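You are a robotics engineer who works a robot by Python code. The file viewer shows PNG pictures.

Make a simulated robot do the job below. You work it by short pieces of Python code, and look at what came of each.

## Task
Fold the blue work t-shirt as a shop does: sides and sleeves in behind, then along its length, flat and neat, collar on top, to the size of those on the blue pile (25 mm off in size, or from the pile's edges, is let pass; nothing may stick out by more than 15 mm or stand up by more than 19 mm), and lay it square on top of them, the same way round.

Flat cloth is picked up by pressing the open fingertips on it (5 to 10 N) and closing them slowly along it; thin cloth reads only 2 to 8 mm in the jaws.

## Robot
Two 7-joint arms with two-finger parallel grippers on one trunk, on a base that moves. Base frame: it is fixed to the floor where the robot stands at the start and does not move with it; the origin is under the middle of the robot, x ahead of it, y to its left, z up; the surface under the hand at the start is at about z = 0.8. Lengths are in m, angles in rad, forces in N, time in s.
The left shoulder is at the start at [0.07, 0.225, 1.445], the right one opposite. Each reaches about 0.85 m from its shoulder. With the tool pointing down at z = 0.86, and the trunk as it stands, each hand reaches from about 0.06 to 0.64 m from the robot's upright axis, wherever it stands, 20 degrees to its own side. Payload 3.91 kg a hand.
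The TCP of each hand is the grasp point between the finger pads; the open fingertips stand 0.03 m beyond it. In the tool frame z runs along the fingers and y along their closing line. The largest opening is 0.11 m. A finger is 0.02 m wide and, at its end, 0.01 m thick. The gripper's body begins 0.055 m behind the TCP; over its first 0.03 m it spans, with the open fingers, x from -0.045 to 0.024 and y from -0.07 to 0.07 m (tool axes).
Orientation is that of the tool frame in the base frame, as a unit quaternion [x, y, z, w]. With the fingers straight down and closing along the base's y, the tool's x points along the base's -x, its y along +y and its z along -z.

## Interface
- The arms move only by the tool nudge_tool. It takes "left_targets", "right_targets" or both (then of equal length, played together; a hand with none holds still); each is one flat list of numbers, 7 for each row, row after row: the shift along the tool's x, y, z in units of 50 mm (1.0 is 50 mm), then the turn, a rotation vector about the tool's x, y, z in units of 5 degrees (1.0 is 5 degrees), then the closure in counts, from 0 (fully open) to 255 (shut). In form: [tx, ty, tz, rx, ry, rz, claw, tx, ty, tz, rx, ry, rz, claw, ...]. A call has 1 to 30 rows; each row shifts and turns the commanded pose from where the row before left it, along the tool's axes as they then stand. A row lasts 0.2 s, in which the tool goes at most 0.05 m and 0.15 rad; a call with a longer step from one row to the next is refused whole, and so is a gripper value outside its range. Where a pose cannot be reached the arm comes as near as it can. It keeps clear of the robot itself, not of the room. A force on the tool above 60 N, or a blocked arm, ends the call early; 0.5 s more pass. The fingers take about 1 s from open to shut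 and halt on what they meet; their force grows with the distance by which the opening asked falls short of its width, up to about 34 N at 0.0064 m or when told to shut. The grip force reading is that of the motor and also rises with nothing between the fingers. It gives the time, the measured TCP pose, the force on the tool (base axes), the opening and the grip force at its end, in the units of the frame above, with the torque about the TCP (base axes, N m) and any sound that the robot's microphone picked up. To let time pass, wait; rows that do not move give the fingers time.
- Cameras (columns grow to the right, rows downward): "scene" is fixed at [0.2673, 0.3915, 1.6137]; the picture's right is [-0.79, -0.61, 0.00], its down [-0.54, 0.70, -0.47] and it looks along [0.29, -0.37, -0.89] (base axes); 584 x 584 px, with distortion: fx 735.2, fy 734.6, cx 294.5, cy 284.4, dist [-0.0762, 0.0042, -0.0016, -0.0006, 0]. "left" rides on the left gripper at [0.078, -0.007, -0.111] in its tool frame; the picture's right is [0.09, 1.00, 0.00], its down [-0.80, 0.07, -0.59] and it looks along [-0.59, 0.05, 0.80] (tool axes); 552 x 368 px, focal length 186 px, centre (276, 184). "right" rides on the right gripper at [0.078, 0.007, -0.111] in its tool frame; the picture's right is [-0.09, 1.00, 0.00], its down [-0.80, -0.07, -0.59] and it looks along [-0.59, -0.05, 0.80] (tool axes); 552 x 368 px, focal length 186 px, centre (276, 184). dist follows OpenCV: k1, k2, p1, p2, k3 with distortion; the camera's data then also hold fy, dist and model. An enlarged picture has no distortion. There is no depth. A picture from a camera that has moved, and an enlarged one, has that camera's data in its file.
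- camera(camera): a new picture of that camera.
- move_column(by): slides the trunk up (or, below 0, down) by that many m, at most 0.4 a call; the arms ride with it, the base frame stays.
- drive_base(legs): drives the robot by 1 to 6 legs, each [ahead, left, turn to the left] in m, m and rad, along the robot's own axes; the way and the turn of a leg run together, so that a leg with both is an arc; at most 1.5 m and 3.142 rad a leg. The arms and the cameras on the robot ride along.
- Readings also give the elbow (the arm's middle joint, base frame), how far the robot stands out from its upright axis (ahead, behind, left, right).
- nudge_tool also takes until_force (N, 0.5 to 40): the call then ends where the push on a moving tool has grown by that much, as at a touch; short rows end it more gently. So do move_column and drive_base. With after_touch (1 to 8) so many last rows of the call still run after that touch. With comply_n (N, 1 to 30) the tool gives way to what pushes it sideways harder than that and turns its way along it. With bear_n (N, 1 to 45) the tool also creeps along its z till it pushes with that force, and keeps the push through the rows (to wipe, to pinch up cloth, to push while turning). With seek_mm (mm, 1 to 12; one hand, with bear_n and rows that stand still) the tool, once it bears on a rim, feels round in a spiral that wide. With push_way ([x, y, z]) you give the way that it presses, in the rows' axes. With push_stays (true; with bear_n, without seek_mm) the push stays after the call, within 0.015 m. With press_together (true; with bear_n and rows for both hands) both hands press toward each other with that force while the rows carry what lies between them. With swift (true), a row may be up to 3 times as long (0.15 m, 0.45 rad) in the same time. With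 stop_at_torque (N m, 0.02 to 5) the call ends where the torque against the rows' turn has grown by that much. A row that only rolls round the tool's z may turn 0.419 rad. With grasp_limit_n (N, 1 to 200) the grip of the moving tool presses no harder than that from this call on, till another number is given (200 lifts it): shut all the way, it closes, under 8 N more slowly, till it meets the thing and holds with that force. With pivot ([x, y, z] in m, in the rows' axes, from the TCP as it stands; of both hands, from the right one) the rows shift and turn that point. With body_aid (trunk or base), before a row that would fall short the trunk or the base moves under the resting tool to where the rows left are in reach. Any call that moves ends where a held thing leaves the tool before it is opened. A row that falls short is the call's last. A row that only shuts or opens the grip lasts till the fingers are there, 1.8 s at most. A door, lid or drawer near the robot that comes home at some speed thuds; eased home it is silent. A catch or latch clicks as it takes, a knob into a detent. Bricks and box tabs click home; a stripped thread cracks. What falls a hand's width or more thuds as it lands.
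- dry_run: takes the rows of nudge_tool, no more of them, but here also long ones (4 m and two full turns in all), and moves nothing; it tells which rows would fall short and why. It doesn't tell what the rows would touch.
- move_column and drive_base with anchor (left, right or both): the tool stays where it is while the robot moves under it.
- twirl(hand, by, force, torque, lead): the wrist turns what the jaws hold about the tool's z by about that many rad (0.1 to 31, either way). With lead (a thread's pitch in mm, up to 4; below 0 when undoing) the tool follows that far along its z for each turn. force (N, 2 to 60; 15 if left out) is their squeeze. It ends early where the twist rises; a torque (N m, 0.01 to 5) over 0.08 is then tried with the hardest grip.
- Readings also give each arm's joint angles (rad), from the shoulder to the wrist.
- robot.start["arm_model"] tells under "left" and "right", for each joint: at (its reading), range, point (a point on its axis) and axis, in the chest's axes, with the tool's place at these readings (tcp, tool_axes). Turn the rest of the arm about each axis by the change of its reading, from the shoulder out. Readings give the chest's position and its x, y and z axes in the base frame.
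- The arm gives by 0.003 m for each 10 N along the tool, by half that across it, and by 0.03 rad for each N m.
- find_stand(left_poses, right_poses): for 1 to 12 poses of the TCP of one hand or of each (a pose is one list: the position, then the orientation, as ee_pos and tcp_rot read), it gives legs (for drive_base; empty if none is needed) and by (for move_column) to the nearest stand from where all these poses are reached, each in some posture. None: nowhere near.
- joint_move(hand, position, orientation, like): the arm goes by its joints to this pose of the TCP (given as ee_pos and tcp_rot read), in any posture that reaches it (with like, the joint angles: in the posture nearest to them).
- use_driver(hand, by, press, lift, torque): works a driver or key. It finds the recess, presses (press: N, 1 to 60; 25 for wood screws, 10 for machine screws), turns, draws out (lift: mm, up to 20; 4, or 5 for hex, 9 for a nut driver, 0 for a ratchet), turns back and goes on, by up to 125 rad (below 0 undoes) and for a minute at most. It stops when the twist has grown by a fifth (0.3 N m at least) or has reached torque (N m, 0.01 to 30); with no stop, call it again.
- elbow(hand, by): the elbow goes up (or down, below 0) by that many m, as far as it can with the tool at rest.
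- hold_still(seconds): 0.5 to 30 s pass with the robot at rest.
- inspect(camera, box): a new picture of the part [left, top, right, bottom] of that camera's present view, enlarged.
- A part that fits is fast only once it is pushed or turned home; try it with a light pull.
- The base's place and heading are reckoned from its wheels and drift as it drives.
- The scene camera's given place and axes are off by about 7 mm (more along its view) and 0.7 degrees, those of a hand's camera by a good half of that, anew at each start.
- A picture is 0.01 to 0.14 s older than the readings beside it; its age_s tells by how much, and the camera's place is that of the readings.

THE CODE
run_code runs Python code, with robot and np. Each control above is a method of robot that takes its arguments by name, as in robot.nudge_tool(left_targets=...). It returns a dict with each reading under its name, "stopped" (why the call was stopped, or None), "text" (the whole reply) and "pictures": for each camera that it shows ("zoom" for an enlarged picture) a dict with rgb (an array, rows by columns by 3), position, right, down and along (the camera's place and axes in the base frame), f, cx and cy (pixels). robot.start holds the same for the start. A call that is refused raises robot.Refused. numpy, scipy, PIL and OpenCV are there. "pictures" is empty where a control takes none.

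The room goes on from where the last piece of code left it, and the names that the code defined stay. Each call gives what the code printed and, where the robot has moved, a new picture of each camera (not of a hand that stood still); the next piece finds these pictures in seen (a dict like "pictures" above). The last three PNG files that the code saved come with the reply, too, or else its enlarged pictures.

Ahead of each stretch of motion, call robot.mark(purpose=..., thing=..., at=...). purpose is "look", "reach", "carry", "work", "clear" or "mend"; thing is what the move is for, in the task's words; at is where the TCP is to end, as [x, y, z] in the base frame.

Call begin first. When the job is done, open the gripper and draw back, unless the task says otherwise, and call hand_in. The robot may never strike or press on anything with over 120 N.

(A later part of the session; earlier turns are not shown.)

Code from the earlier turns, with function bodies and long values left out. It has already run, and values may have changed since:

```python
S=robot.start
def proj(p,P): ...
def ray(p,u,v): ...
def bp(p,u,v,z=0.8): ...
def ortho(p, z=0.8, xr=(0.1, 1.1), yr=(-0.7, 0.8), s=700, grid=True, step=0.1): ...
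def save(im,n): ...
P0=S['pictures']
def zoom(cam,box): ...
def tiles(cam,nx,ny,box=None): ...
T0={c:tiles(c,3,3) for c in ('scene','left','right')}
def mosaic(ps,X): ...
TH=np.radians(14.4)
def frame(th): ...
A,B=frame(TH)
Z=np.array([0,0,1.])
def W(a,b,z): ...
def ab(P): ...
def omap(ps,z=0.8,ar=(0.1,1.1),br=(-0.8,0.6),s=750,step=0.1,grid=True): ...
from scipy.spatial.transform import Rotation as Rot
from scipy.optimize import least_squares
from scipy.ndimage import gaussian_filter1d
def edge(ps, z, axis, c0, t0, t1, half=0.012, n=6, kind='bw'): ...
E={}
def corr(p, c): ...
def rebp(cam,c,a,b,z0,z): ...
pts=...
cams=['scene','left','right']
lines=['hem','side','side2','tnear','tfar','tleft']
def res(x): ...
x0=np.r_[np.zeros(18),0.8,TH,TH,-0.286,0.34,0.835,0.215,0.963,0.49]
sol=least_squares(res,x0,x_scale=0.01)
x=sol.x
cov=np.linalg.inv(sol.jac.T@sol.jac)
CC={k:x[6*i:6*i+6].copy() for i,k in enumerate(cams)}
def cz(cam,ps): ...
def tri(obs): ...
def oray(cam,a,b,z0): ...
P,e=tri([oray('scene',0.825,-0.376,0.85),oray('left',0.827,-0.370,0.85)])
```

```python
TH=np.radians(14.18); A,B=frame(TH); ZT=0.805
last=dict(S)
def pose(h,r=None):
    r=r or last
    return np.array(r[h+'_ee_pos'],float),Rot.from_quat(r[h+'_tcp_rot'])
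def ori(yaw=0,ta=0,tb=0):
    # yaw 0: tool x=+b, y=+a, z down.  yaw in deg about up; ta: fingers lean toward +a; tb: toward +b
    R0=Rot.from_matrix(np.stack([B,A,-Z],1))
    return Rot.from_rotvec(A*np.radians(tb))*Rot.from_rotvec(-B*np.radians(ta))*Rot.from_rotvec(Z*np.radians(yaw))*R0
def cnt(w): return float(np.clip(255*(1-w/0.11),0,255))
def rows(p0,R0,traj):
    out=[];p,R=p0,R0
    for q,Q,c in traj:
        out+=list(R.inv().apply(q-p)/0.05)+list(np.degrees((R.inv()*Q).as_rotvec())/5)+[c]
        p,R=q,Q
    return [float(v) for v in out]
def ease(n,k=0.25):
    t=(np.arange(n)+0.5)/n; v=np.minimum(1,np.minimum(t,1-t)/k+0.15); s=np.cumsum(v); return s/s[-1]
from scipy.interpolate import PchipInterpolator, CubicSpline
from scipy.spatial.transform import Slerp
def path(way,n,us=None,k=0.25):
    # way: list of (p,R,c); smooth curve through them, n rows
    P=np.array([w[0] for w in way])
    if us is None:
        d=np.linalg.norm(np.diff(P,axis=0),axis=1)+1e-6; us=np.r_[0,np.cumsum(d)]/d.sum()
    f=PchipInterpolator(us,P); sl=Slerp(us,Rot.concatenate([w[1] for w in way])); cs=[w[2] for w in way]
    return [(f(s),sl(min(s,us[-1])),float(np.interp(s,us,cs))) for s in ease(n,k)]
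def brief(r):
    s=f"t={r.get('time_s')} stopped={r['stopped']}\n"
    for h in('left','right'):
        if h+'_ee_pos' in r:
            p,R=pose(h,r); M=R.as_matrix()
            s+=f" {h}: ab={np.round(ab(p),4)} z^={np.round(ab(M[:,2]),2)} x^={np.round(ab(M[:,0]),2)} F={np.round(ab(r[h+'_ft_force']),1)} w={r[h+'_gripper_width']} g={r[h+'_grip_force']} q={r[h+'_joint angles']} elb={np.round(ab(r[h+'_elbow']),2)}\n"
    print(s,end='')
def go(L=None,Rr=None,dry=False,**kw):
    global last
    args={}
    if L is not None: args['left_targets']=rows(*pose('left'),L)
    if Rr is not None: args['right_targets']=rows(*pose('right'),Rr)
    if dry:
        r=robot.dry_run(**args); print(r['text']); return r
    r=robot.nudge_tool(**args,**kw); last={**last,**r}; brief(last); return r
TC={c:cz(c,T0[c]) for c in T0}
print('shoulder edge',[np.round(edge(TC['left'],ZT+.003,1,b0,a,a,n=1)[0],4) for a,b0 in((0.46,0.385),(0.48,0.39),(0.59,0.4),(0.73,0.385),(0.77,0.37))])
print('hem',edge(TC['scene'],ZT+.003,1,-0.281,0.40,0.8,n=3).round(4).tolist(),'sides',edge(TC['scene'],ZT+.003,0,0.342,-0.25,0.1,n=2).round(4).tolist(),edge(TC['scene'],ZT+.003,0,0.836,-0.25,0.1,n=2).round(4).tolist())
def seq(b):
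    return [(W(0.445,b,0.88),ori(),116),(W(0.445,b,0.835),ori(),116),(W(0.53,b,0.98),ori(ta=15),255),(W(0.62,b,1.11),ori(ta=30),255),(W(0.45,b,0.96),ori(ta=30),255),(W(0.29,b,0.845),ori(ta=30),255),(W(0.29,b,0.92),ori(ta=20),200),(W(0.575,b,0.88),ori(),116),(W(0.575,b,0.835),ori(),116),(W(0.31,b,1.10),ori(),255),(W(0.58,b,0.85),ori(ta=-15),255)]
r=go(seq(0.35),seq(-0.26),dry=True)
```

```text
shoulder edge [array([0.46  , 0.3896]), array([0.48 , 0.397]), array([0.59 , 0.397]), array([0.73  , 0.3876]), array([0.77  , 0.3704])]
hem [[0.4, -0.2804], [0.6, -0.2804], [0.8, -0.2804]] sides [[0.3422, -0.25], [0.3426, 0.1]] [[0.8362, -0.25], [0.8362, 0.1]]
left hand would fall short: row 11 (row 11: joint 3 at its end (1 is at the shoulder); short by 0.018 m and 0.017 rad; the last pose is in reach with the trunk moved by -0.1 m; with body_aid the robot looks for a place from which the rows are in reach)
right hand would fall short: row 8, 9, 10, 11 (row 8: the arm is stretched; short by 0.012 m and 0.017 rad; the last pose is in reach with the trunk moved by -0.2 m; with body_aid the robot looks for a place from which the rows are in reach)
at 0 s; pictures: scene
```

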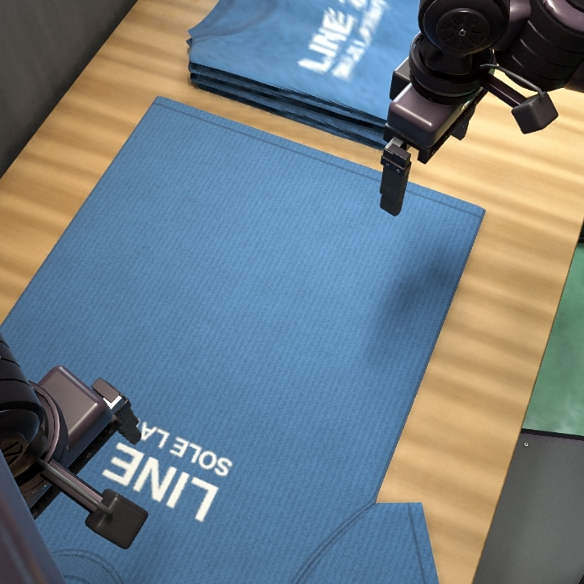

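```python
aF1=0.444; bL=0.352; bR=-0.259
pl,Rl=pose('left'); pr,Rr_=pose('right')
L=path([(pl,Rl,0),(W(aF1,bL,0.885),ori(),cnt(0.06))],13)
Rr=path([(pr,Rr_,0),(W(aF1,bR,0.885),ori(),cnt(0.06))],13)
robot.mark(purpose='reach',thing='blue work t-shirt, near fold line at shoulder and hem',at=W(aF1,bL,0.835).tolist())
r=go(L,Rr); print(r['text'])
```

```text
t=4.5 stopped=None
 left: ab=[0.4421 0.3508 0.8863] z^=[ 0.  0. -1.] x^=[-0.  1.  0.] F=[ 1.1 -0.9  2.6] w=0.06 g=0.1 q=[0.745, 1.241, -1.569, 1.463, -0.757, -0.164, 0.4] elb=[0.27 0.45 1.36]
 right: ab=[ 0.443  -0.2597  0.8855] z^=[-0.  0. -1.] x^=[-0.  1.  0.] F=[-0.6  1.4  0.5] w=0.06 g=0.1 q=[0.195, -0.113, -0.178, 1.194, 0.431, -1.391, 1.094] elb=[ 0.1  -0.22  1.16]
time_s: 4.5
left_ee_pos: [0.3427, 0.4484, 0.8863]
left_tcp_rot: [0.614, 0.789, 0.0, 0.0]
left_ft_force: [1.3, -0.6, 2.6]
left_wrist_torque: [-0.02, 0.64, -0.07]
left_gripper_width: 0.06
left_grip_force: 0.1
left_joint angles: [0.745, 1.241, -1.569, 1.463, -0.757, -0.164, 0.4]
left_elbow: [0.149, 0.502, 1.359]
right_ee_pos: [0.4931, -0.1433, 0.8855]
right_tcp_rot: [0.614, 0.79, -0.001, -0.001]
right_ft_force: [-0.9, 1.2, 0.5]
right_wrist_torque: [-0.05, -0.15, -0.01]
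right_gripper_width: 0.06
right_grip_force: 0.1
right_joint angles: [0.195, -0.113, -0.178, 1.194, 0.431, -1.391, 1.094]
right_elbow: [0.147, -0.187, 1.156]
left joints allow a turn about the tool's z of: [3.665, -2.793]
right joints allow a turn about the tool's z of: [0.349, -6.283]
trunk travel left (down, up): [-0.94, 0.0]
robot x, y, heading: [-0.0002, -0.0004, -0.002]
stands out: [0.55, 0.26, 0.56, 0.28]
chest position: [0.0045, 0.0026, 1.4445]
chest axes: [[1.0, 0.0, -0.0031], [0.0, 1.0, -0.0018], [0.0031, 0.0018, 1.0]]
at 4 s; pictures: scene, right, left
```

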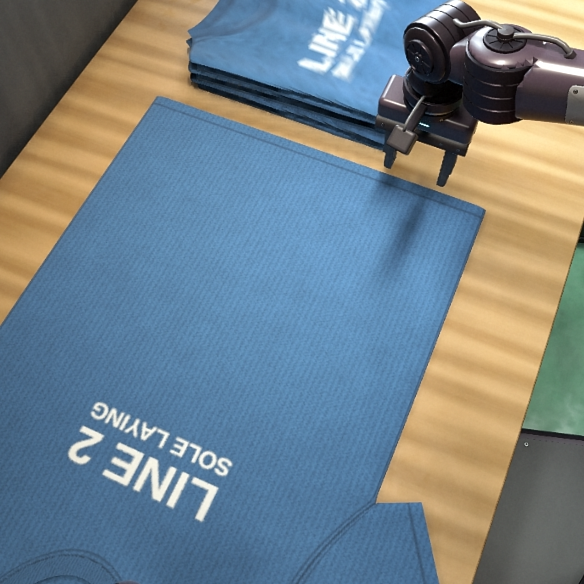

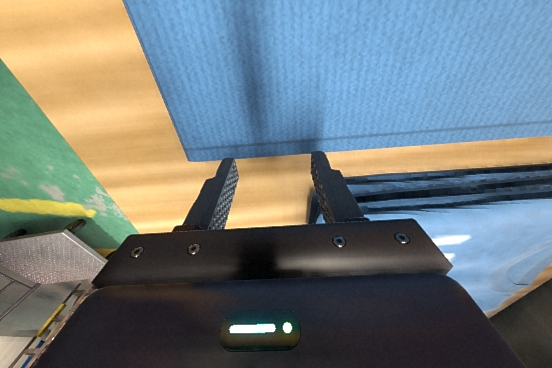

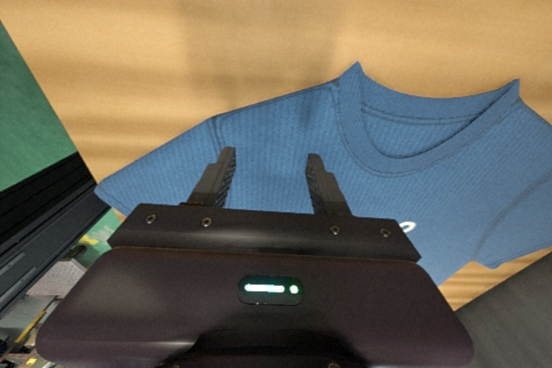

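```python
def snap(cams=('scene','left','right'),n=2):
    return {c:cz(c,tiles(c,n,n)) for c in cams}
T1=snap()
save(np.hstack([omap(T1['left'],z=ZT+.003,ar=(0.15,0.85),br=(0.1,0.52),s=1100,step=0.05),omap(T1['right'],z=ZT+.003,ar=(0.15,0.85),br=(-0.45,-0.1),s=1100,step=0.05)]),'a.png')
save(np.hstack([omap(T1[c],z=0.85,ar=(0.42,0.90),br=(-0.68,-0.26),s=1300,step=0.05) for c in ('scene','right')]),'b.png')
save(np.hstack([zoom('right',[0,130,180,368])['rgb'],zoom('left',[0,130,180,368])['rgb']]),'c.png')
```

```text
at 4 s; pictures: a.png, b.png, c.png
```

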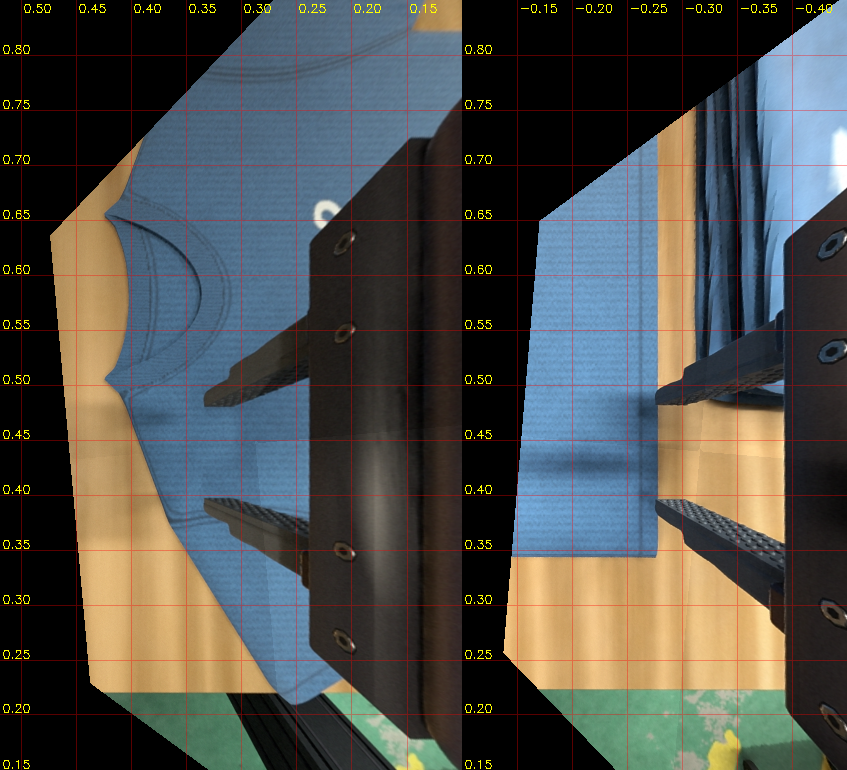

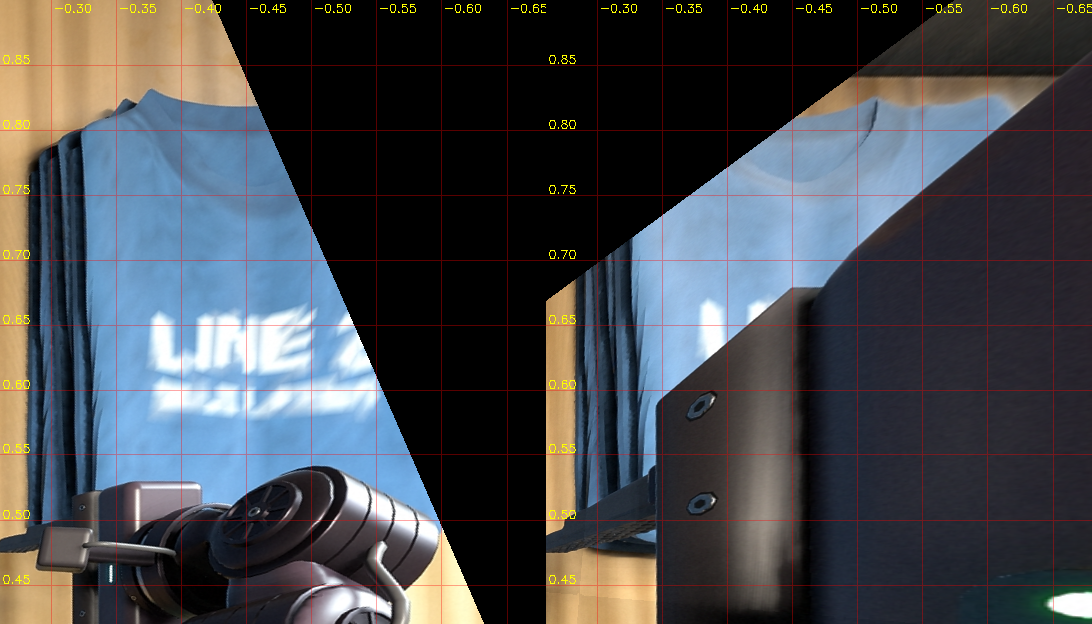

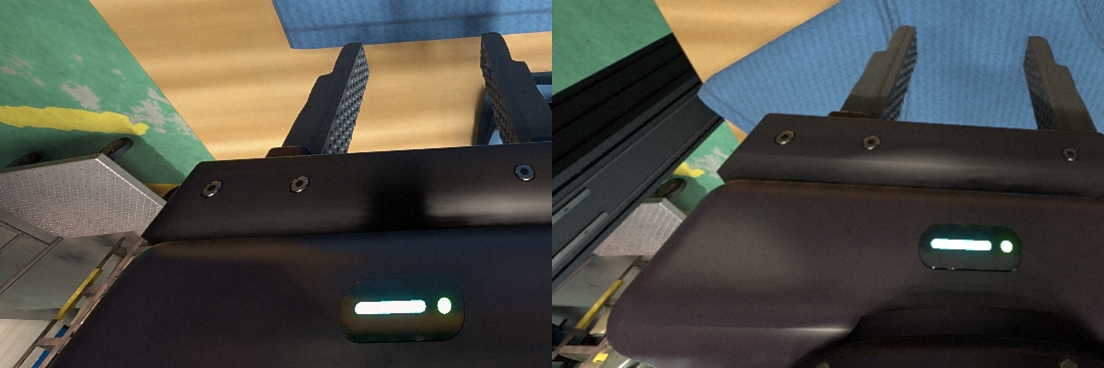

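```python
pl,Rl=pose('left'); pr,Rr_=pose('right'); c=cnt(0.06)
bL=0.356; bR=-0.258
L=path([(pl,Rl,c),(W(aF1,bL,0.840),ori(),c)],4)
Rr=path([(pr,Rr_,c),(W(aF1,bR,0.840),ori(),c)],4)
r=go(L,Rr)
def still(cs): 
    return [float(v) for c in cs for v in (0,0,0,0,0,0,c)]
def raw(**kw):
    global last
    r=robot.nudge_tool(**kw); last={**last,**r}; brief(last); return r
r=raw(left_targets=still([c]*5),right_targets=still([c]*5),bear_n=7); print(r['text'])
```

```text
t=6.4 stopped=None
 left: ab=[0.4456 0.3563 0.8405] z^=[ 0.  0. -1.] x^=[-0.  1.  0.] F=[-1.9 -1.6  1.1] w=0.06 g=0.1 q=[0.688, 1.119, -1.585, 1.276, -0.677, -0.119, 0.351] elb=[0.28 0.43 1.33]
 right: ab=[ 0.4439 -0.258   0.8404] z^=[ 0.  0. -1.] x^=[-0.  1.  0.] F=[ 0.4 -0.1  0.6] w=0.06 g=0.1 q=[0.239, -0.154, -0.099, 1.005, 0.374, -1.232, 1.1] elb=[ 0.11 -0.21  1.16]
t=7.8 stopped=None
 left: ab=[0.4448 0.3569 0.835 ] z^=[-0. -0. -1.] x^=[-0.  1. -0.] F=[-1.1 -0.7  1.7] w=0.06 g=0.1 q=[0.679, 1.103, -1.587, 1.251, -0.668, -0.113, 0.346] elb=[0.28 0.43 1.33]
 right: ab=[ 0.4444 -0.2582  0.8324] z^=[ 0.  0. -1.] x^=[-0.  1.  0.] F=[ 0.6 -0.4  4.4] w=0.06 g=0.1 q=[0.257, -0.159, -0.086, 0.96, 0.361, -1.203, 1.105] elb=[ 0.12 -0.21  1.16]
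time_s: 7.8
left_ee_pos: [0.3438, 0.455, 0.835]
left_tcp_rot: [0.614, 0.789, -0.001, 0.001]
left_ft_force: [-0.9, -1.0, 1.7]
left_mean force: [-1.0, -0.56, 1.4]
left_wrist_torque: [-0.06, 0.29, 0.06]
left_gripper_width: 0.06
left_grip_force: 0.1
left_joint angles: [0.679, 1.103, -1.587, 1.251, -0.668, -0.113, 0.346]
left_elbow: [0.166, 0.484, 1.326]
right_ee_pos: [0.4941, -0.1415, 0.8324]
right_tcp_rot: [0.614, 0.789, 0.001, 0.0]
right_ft_force: [0.7, -0.2, 4.4]
right_mean force: [1.05, -0.02, 1.85]
right_wrist_torque: [-0.12, 0.21, -0.06]
right_gripper_width: 0.06
right_grip_force: 0.1
right_joint angles: [0.257, -0.159, -0.086, 0.96, 0.361, -1.203, 1.105]
right_elbow: [0.164, -0.176, 1.163]
left joints allow a turn about the tool's z of: [3.665, -6.283]
right joints allow a turn about the tool's z of: [0.0, -6.283]
trunk travel left (down, up): [-0.94, 0.0]
robot x, y, heading: [-0.0002, -0.0004, -0.002]
stands out: [0.55, 0.26, 0.56, 0.28]
chest position: [0.004, 0.0027, 1.4446]
chest axes: [[1.0, -0.0001, -0.0028], [0.0, 1.0, -0.0019], [0.0028, 0.0019, 1.0]]
at 8 s; pictures: scene, right, left
```

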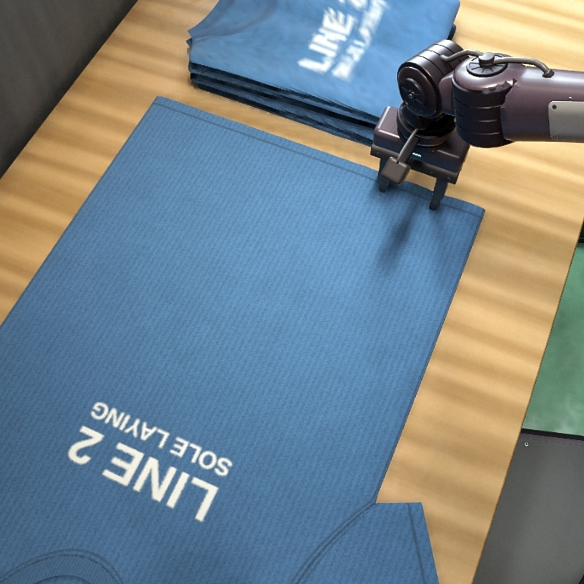

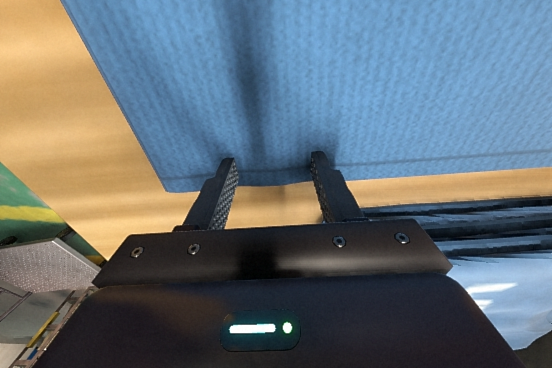

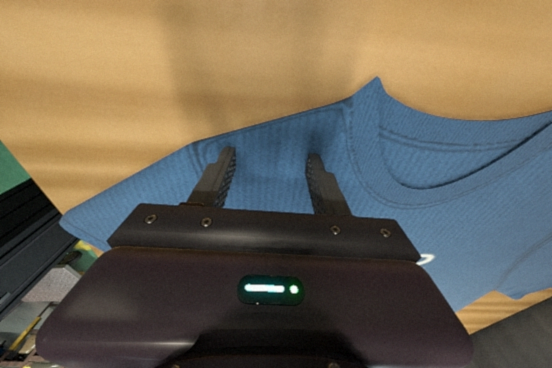

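```python
r=raw(left_targets=still([c]*7),right_targets=still([c]*7),bear_n=7)
if min(r['left_ft_force'][2],r['right_ft_force'][2])>4.5:
    cs=list(np.linspace(c,255,11)[1:])+[255,255]
    r=raw(left_targets=still(cs),right_targets=still(cs),bear_n=7)
```

```text
t=9.4 stopped=None
 left: ab=[0.4453 0.3567 0.8323] z^=[-0. -0. -1.] x^=[-0.  1. -0.] F=[-1.9 -0.3  7.3] w=0.06 g=0.0 q=[0.677, 1.093, -1.587, 1.236, -0.665, -0.108, 0.342] elb=[0.28 0.43 1.32]
 right: ab=[ 0.4442 -0.2583  0.8322] z^=[ 0.  0. -1.] x^=[-0.  1.  0.] F=[ 0.1 -0.1  6.8] w=0.06 g=0.0 q=[0.258, -0.159, -0.084, 0.955, 0.361, -1.201, 1.105] elb=[ 0.12 -0.21  1.16]
t=19.3 stopped=None
 left: ab=[0.4454 0.3559 0.8324] z^=[ 0. -0. -1.] x^=[ 0.  1. -0.] F=[-2.1 -1.4  8.1] w=0.0065 g=9.0 q=[0.674, 1.093, -1.583, 1.237, -0.665, -0.112, 0.335] elb=[0.28 0.43 1.32]
 right: ab=[ 0.4446 -0.2578  0.8323] z^=[ 0.01  0.   -1.  ] x^=[0. 1. 0.] F=[0.2 1.8 5.3] w=0.0034 g=34.3 q=[0.258, -0.161, -0.084, 0.955, 0.367, -1.199, 1.107] elb=[ 0.12 -0.21  1.16]
at 19 s; pictures: scene, right, left
```

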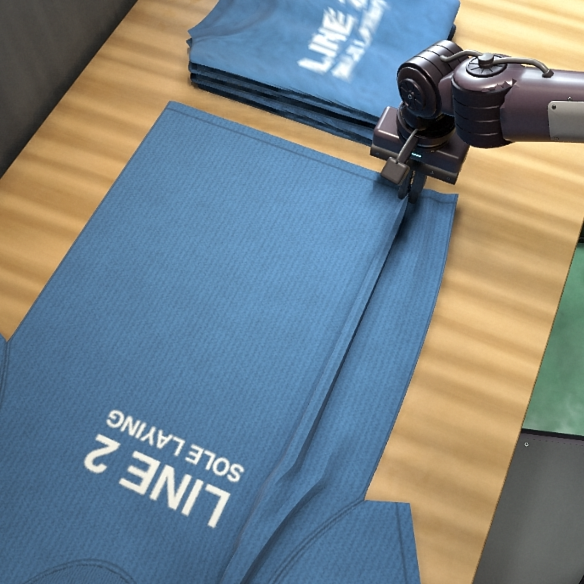

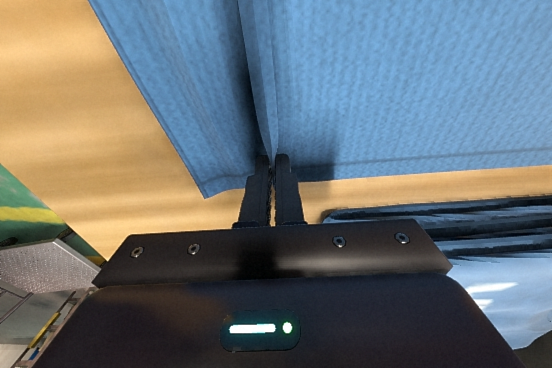

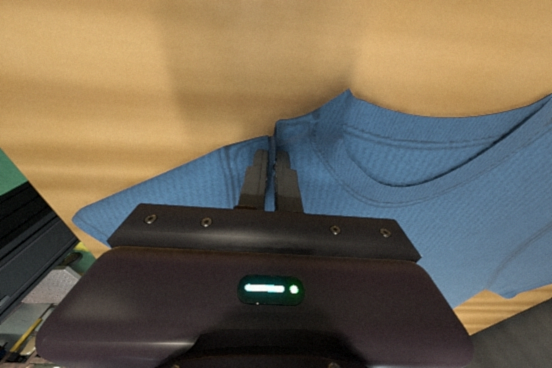

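```python
r=robot.hold_still(seconds=0.5); last={**last,**r}; brief(last)
save(zoom('left',[215,90,335,200])['rgb'],'a.png'); save(zoom('right',[190,110,340,230])['rgb'],'b.png'); save(zoom('scene',[360,150,470,260])['rgb'],'c.png')
```

```text
t=19.8 stopped=None
 left: ab=[0.4454 0.3559 0.8325] z^=[ 0. -0. -1.] x^=[ 0.  1. -0.] F=[-1.8 -1.4  6.4] w=0.0065 g=8.4 q=[0.674, 1.094, -1.583, 1.237, -0.665, -0.112, 0.335] elb=[0.28 0.43 1.32]
 right: ab=[ 0.4447 -0.2578  0.8322] z^=[ 0.01  0.   -1.  ] x^=[0. 1. 0.] F=[-0.   1.9  5.8] w=0.0034 g=34.2 q=[0.258, -0.161, -0.084, 0.955, 0.367, -1.197, 1.105] elb=[ 0.12 -0.21  1.16]
at 20 s; pictures: scene, a.png, b.png, c.png
```

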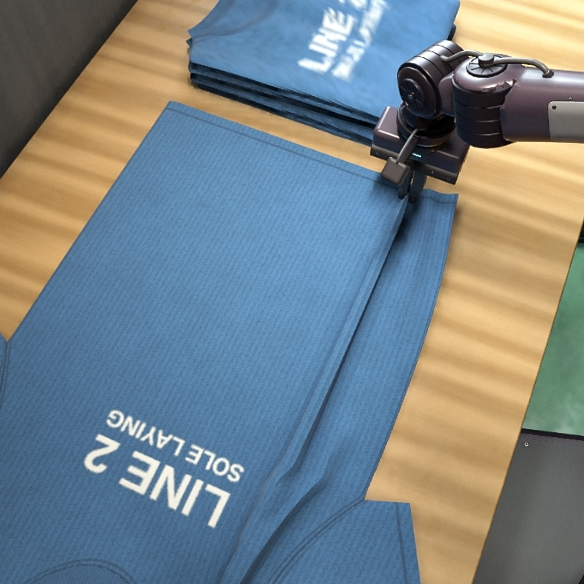

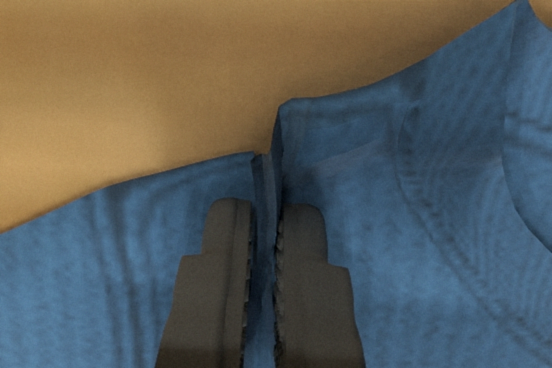

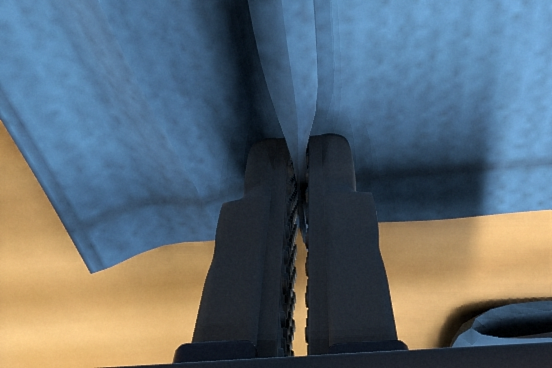

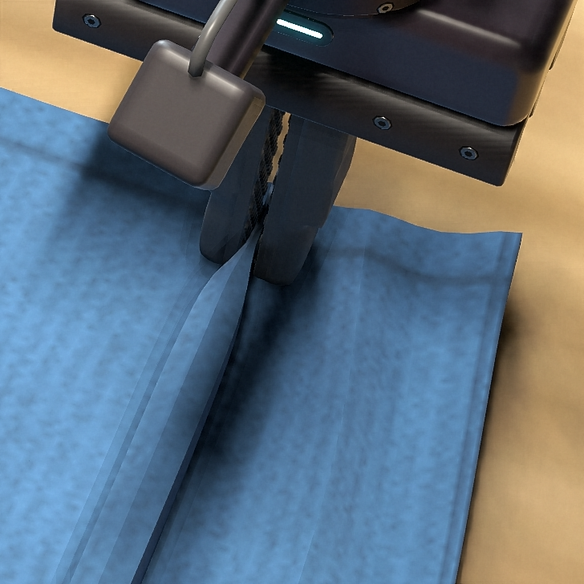

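```python
print(r['text'])
r=raw(left_targets=still([255]*2)); print(r['text'])
```

```text
time_s: 19.8
left_ee_pos: [0.3446, 0.4542, 0.8325]
left_tcp_rot: [0.616, 0.787, 0.001, 0.001]
left_ft_force: [-1.4, -1.8, 6.4]
left_mean force: [-1.46, -1.76, 6.5]
left_wrist_torque: [0.01, 0.45, 0.03]
left_gripper_width: 0.0065
left_grip_force: 8.4
left_joint angles: [0.674, 1.094, -1.583, 1.237, -0.665, -0.112, 0.335]
left_elbow: [0.167, 0.482, 1.323]
right_ee_pos: [0.4943, -0.141, 0.8322]
right_tcp_rot: [0.616, 0.788, 0.003, 0.001]
right_ft_force: [-0.5, 1.8, 5.8]
right_mean force: [-0.59, 1.6, 6.04]
right_wrist_torque: [-0.09, -0.18, 0.02]
right_gripper_width: 0.0034
right_grip_force: 34.2
right_joint angles: [0.258, -0.161, -0.084, 0.955, 0.367, -1.197, 1.105]
right_elbow: [0.165, -0.175, 1.164]
trunk travel left (down, up): [-0.94, 0.0]
robot x, y, heading: [-0.0002, -0.0004, -0.002]
stands out: [0.55, 0.26, 0.56, 0.29]
chest position: [0.0033, 0.0022, 1.4445]
chest axes: [[1.0, 0.0001, -0.0022], [-0.0001, 1.0, -0.0015], [0.0022, 0.0015, 1.0]]
t=20.3 stopped=None
 left: ab=[0.4454 0.3559 0.8325] z^=[ 0. -0. -1.] x^=[ 0.  1. -0.] F=[-1.6 -1.1  6.3] w=0.0065 g=9.0 q=[0.674, 1.094, -1.583, 1.237, -0.665, -0.112, 0.335] elb=[0.28 0.43 1.32]
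 right: ab=[ 0.4447 -0.2579  0.8322] z^=[ 0.01  0.   -1.  ] x^=[0. 1. 0.] F=[0.2 1.9 5.9] w=0.0034 g=34.5 q=[0.258, -0.161, -0.084, 0.955, 0.365, -1.197, 1.105] elb=[ 0.12 -0.21  1.16]
time_s: 20.3
left_ee_pos: [0.3446, 0.4542, 0.8325]
left_tcp_rot: [0.616, 0.787, 0.001, 0.001]
left_ft_force: [-1.3, -1.5, 6.3]
left_mean force: [-1.37, -1.67, 6.23]
left_wrist_torque: [-0.01, 0.46, 0.04]
left_gripper_width: 0.0065
left_grip_force: 9.0
left_joint angles: [0.674, 1.094, -1.583, 1.237, -0.665, -0.112, 0.335]
left_elbow: [0.167, 0.482, 1.323]
right_ee_pos: [0.4943, -0.1411, 0.8322]
right_tcp_rot: [0.616, 0.788, 0.003, 0.001]
right_ft_force: [-0.3, 1.9, 5.9]
right_mean force: [-0.37, 1.8, 5.88]
right_wrist_torque: [-0.1, -0.2, 0.0]
right_gripper_width: 0.0034
right_grip_force: 34.5
right_joint angles: [0.258, -0.161, -0.084, 0.955, 0.365, -1.197, 1.105]
right_elbow: [0.165, -0.175, 1.164]
left joints allow a turn about the tool's z of: [3.665, -6.283]
trunk travel left (down, up): [-0.94, 0.0]
robot x, y, heading: [-0.0002, -0.0004, -0.002]
stands out: [0.55, 0.26, 0.56, 0.29]
chest position: [0.0033, 0.0022, 1.4445]
chest axes: [[1.0, 0.0, -0.0022], [0.0, 1.0, -0.0015], [0.0022, 0.0015, 1.0]]
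at 20 s; pictures: scene
```

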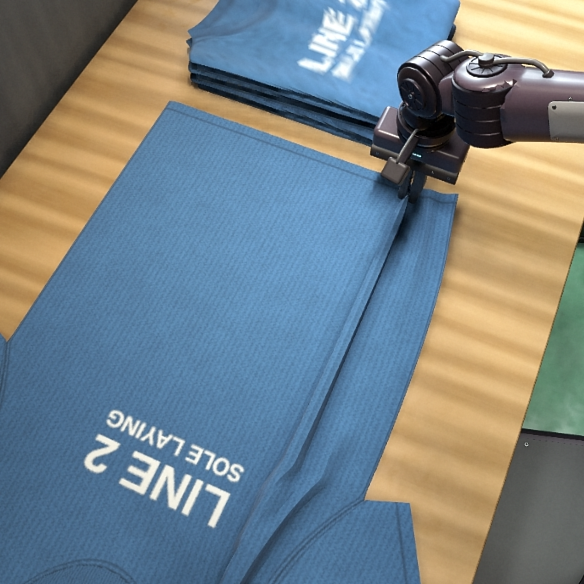

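```python
r=raw(left_targets=still([255]*3),grasp_limit_n=30); print(r['text'][:300])
```

```text
t=21.0 stopped=None
 left: ab=[0.4456 0.356  0.8325] z^=[-0. -0. -1.] x^=[ 0.  1. -0.] F=[-1.6 -1.8  6.5] w=0.0053 g=29.0 q=[0.675, 1.093, -1.583, 1.236, -0.665, -0.108, 0.335] elb=[0.28 0.43 1.32]
 right: ab=[ 0.4447 -0.2579  0.8322] z^=[ 0.01  0.   -1.  ] x^=[0. 1. 0.] F=[0.3 2.  6. ] w=0.0034 g=34.0 q=[0.258, -0.161, -0.084, 0.955, 0.365, -1.197, 1.105] elb=[ 0.12 -0.21  1.16]
time_s: 21.0
left_ee_pos: [0.3448, 0.4543, 0.8325]
left_tcp_rot: [0.616, 0.787, -0.001, 0.001]
left_ft_force: [-1.1, -2.1, 6.5]
left_mean force: [-1.08, -1.93, 6.34]
left_wrist_torque: [0.03, 0.47, 0.04]
left_gripper_width: 0.0053
left_grip_force: 29.0
left_joint angles: [0.675, 1.093, -1.583, 1.236
at 21 s; pictures: scene
```

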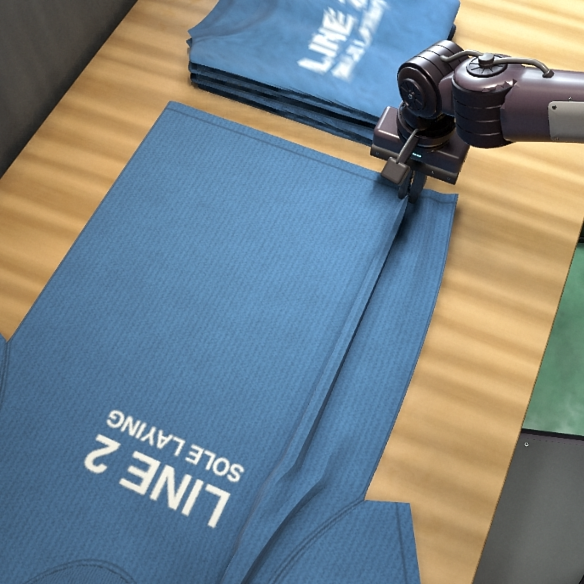

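```python
bL1=0.358; bR1=-0.260
robot.mark(purpose='work',thing='blue work t-shirt: fold near side and sleeve in behind',at=W(0.27,bL1,0.845).tolist())
def both(way,n,bs,**kw):
    # way: list of (a,z,R,c) shared by both hands
    out=[]
    for h,b in zip(('left','right'),bs):
        p,R=pose(h); 
        out.append(path([(p,R,way[0][3])]+[(W(a,b,z),Q,c) for a,z,Q,c in way],n,**kw))
    return out
L,Rr=both([(0.455,0.875,ori(ta=3),255),(0.49,0.945,ori(ta=10),255)],7,(bL1,bR1))
r=go(L,Rr)
```

```text
t=22.9 stopped=None
 left: ab=[0.4897 0.3582 0.9427] z^=[ 0.17  0.   -0.98] x^=[-0.  1.  0.] F=[-1.2 -2.7 -0.1] w=0.0049 g=28.8 q=[0.763, 1.37, -1.471, 1.597, -0.709, -0.234, 0.379] elb=[0.25 0.47 1.39]
 right: ab=[ 0.4894 -0.2597  0.942 ] z^=[ 0.17 -0.   -0.99] x^=[ 0.  1. -0.] F=[-0.7  1.1  0.1] w=0.0034 g=34.2 q=[0.213, -0.141, -0.166, 1.323, 0.454, -1.363, 1.054] elb=[ 0.1  -0.21  1.16]
at 23 s; pictures: scene, right, left
```

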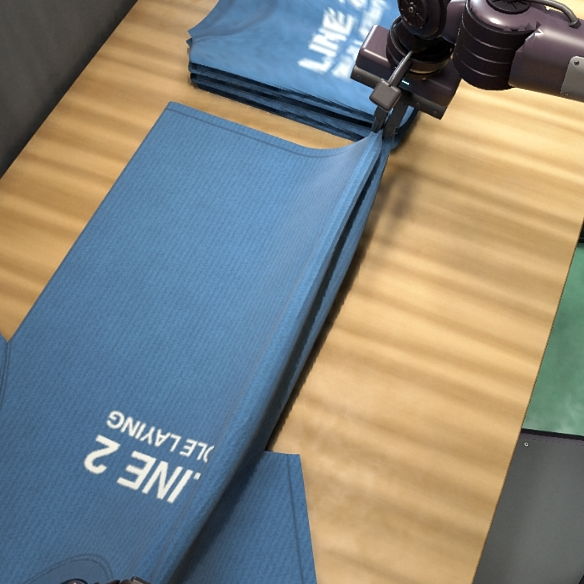

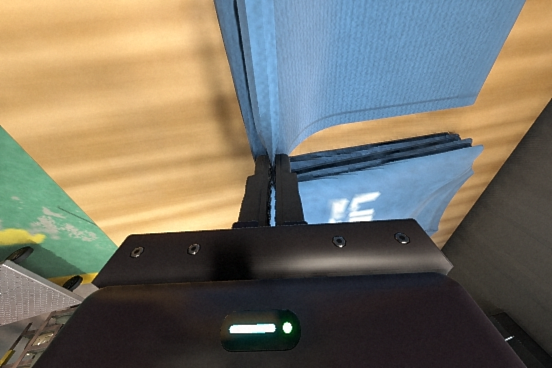

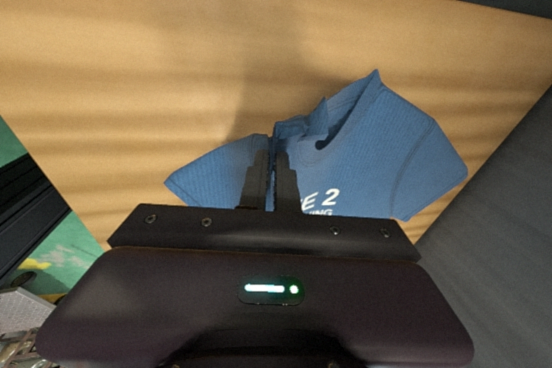

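```python
T2=snap()
save(zoom('right',[200,40,400,200])['rgb'],'a.png'); save(zoom('scene',[280,90,440,290])['rgb'],'b.png'); save(omap(T2['right'],z=0.847,ar=(0.42,0.90),br=(-0.68,-0.26),s=1300,step=0.05),'c.png')
```

```text
at 23 s; pictures: a.png, b.png, c.png
```

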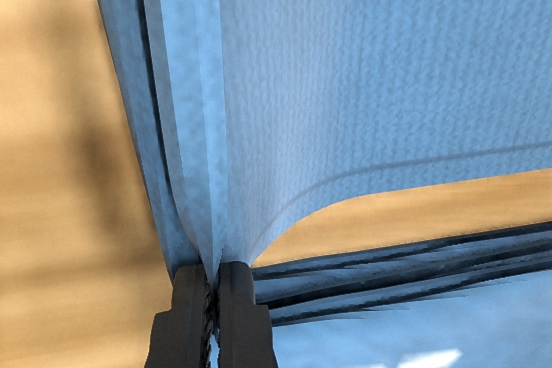

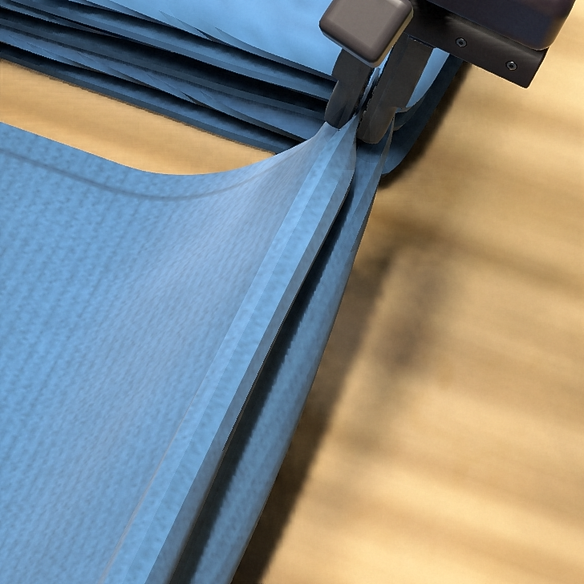

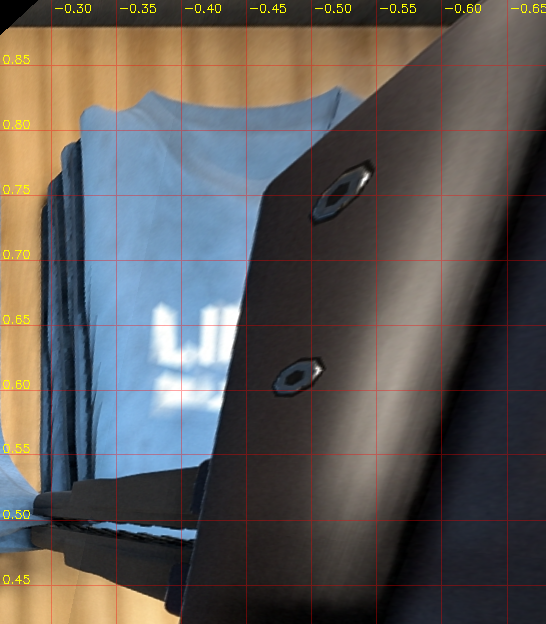

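```python
L,Rr=both([(0.545,1.03,ori(ta=17),255),(0.62,1.11,ori(ta=25),255)],10,(bL1+0.001,bR1-0.001))
r=go(L,Rr)
```

```text
t=26.1 stopped=None
 left: ab=[0.6194 0.3592 1.1102] z^=[ 0.42  0.   -0.91] x^=[0. 1. 0.] F=[ 0.7 -2.5 -1.7] w=0.0049 g=27.7 q=[0.991, 1.433, -1.22, 1.62, -0.935, -0.251, 0.339] elb=[0.25 0.47 1.42]
 right: ab=[ 0.6198 -0.2609  1.1097] z^=[ 0.42  0.   -0.91] x^=[-0.01  1.   -0.  ] F=[ 0.2  1.3 -0.7] w=0.0034 g=34.3 q=[0.545, -0.197, -0.15, 1.297, 0.459, -1.41, 1.061] elb=[ 0.19 -0.22  1.2 ]
at 26 s; pictures: scene, right, left
```

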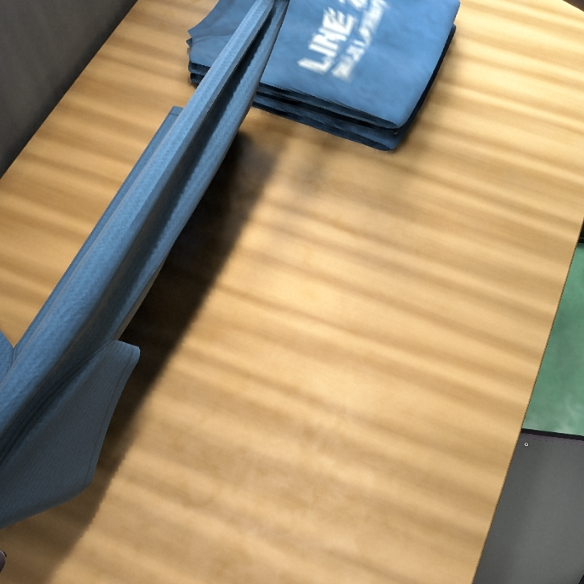

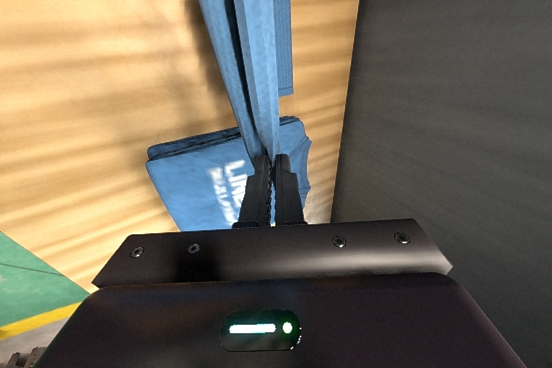

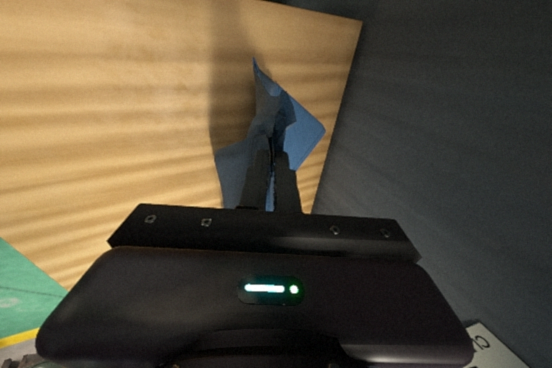

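```python
T3=snap(n=3)
PS3=cz('scene',[zoom('scene',[180,0,330,150]),zoom('scene',[320,0,470,160])])
save(zoom('left',[170,40,350,220])['rgb'],'a.png'); save(zoom('scene',[0,320,260,584])['rgb'],'b.png'); save(np.hstack([omap(p,z=0.847,ar=(0.42,0.90),br=(-0.68,-0.26),s=1300,step=0.05) for p in (PS3,T3['right'])]),'c.png')
sn={k:cz(k,v) for k,v in seen.items() if k in CC}
for px in ((88,488),(138,347)):
    P,e=tri([(sn['scene']['position'],ray(sn['scene'],*px)),(sn['left']['position'],ray(sn['left'],215,153))]); print(ab(P),e)
```

```text
[0.61368576 0.25329488 0.8594864 ] [np.float64(0.003799713180472843), np.float64(0.003799713180472967)]
[0.68309358 0.07928838 0.63374687] [np.float64(0.06603998334126598), np.float64(0.066039983341266)]
at 27 s; pictures: a.png, b.png, c.png
```

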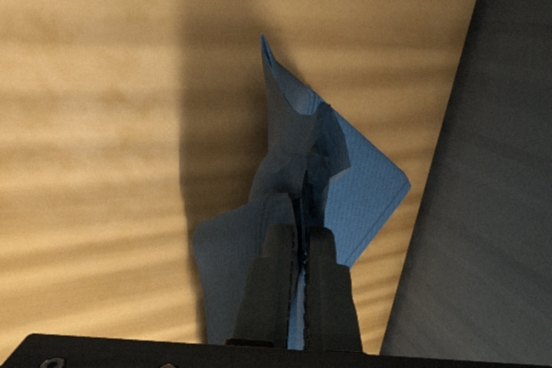

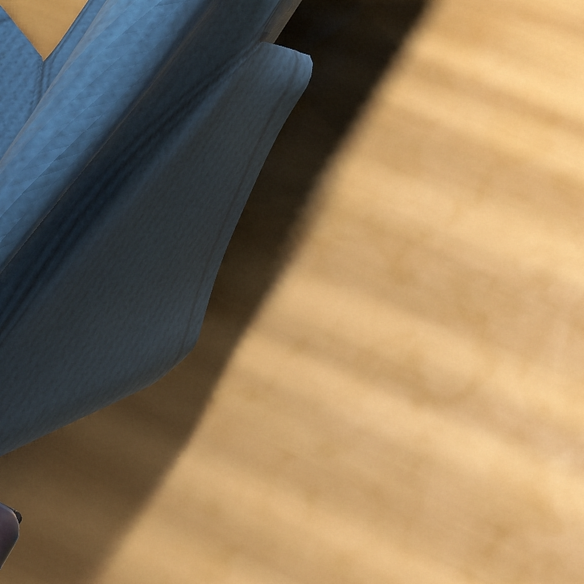

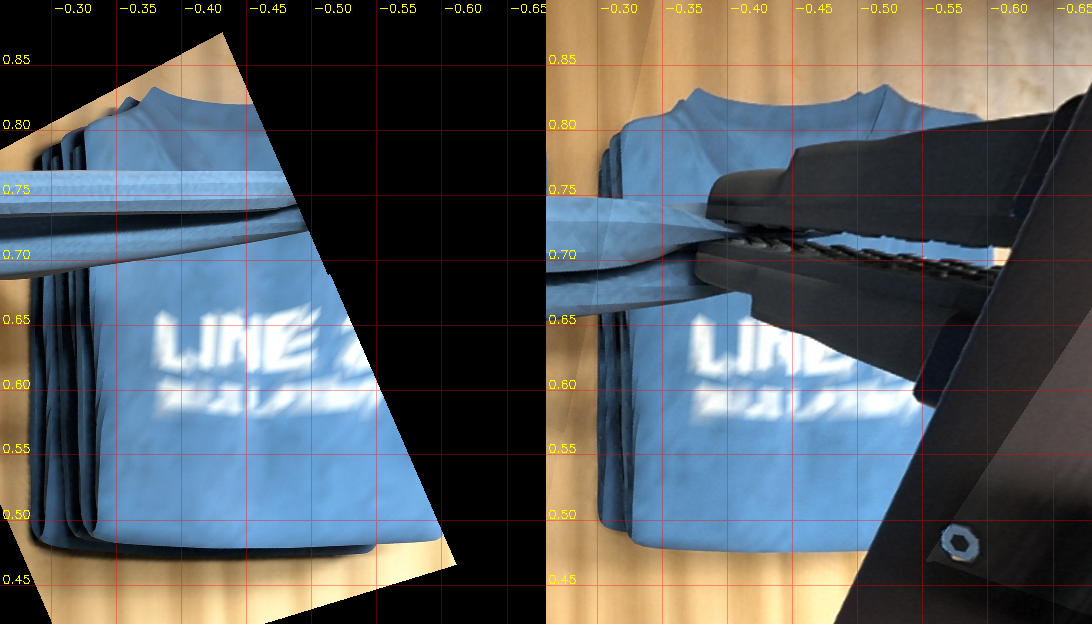

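```python
way=[(0.57,1.055,ori(ta=27),255),(0.44,0.945,ori(ta=31),255),(0.33,0.868,ori(ta=35),255),(0.265,0.848,ori(ta=35),255)]
L,Rr=both(way,24,(bL1+0.001,bR1-0.001),k=0.2)
r=go(L,Rr,dry=True)
if 'short' not in r['text']: r=go(L,Rr)
```

```text
every row is in reach
t=32.8 stopped=None
 left: ab=[0.2648 0.3586 0.8475] z^=[ 0.57  0.01 -0.82] x^=[-0.    1.    0.01] F=[ 0.9 -2.2 -0.6] w=0.0049 g=27.3 q=[0.159, 1.204, -1.953, 1.62, 0.895, -0.51, -0.012] elb=[0.2  0.46 1.32]
 right: ab=[ 0.2657 -0.2589  0.8466] z^=[ 0.57 -0.   -0.82] x^=[0. 1. 0.] F=[0.6 1.  0.9] w=0.0034 g=34.0 q=[-0.63, -0.122, 0.105, 1.703, -0.225, -0.483, 1.325] elb=[-0.13 -0.16  1.19]
at 33 s; pictures: scene, right, left
```

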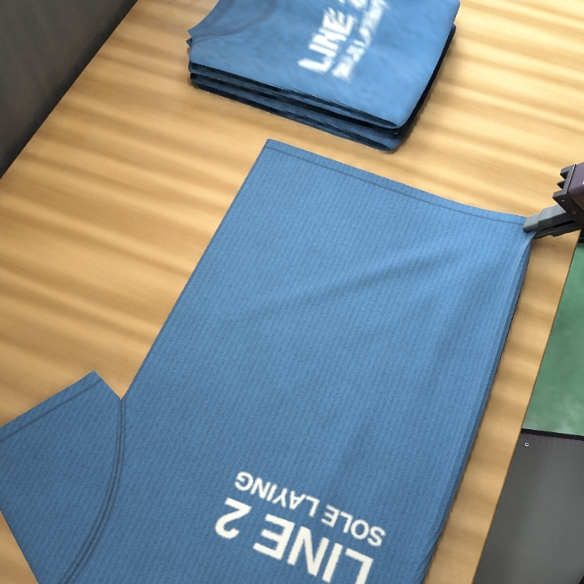

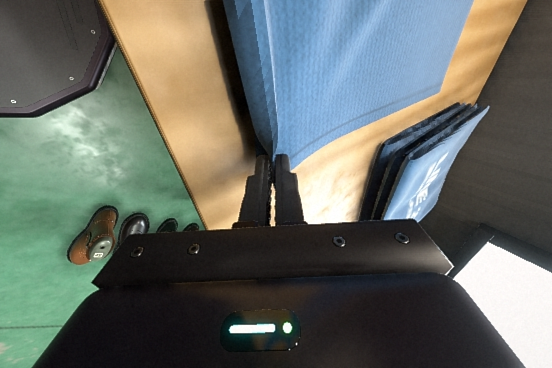

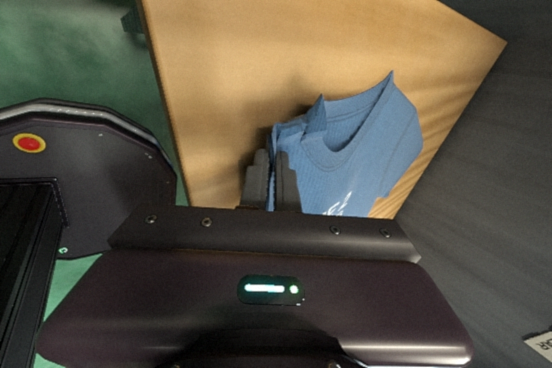

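```python
ZT=0.801
T4=snap(n=3)
save(omap(T4['scene'],z=ZT+.006,ar=(0.18,0.9),br=(-0.35,0.45),s=1100,step=0.05),'a.png')
save(np.hstack([omap(T4['left'],z=ZT+.006,ar=(0.18,0.9),br=(0.1,0.52),s=1000,step=0.05),omap(T4['right'],z=ZT+.006,ar=(0.18,0.9),br=(-0.45,-0.05),s=1000,step=0.05)]),'b.png')
save(omap(T4['right'],z=0.02,ar=(-0.6,0.7),br=(-1.5,0.2),s=550,step=0.1),'c.png')
```

```text
at 33 s; pictures: a.png, b.png, c.png
```

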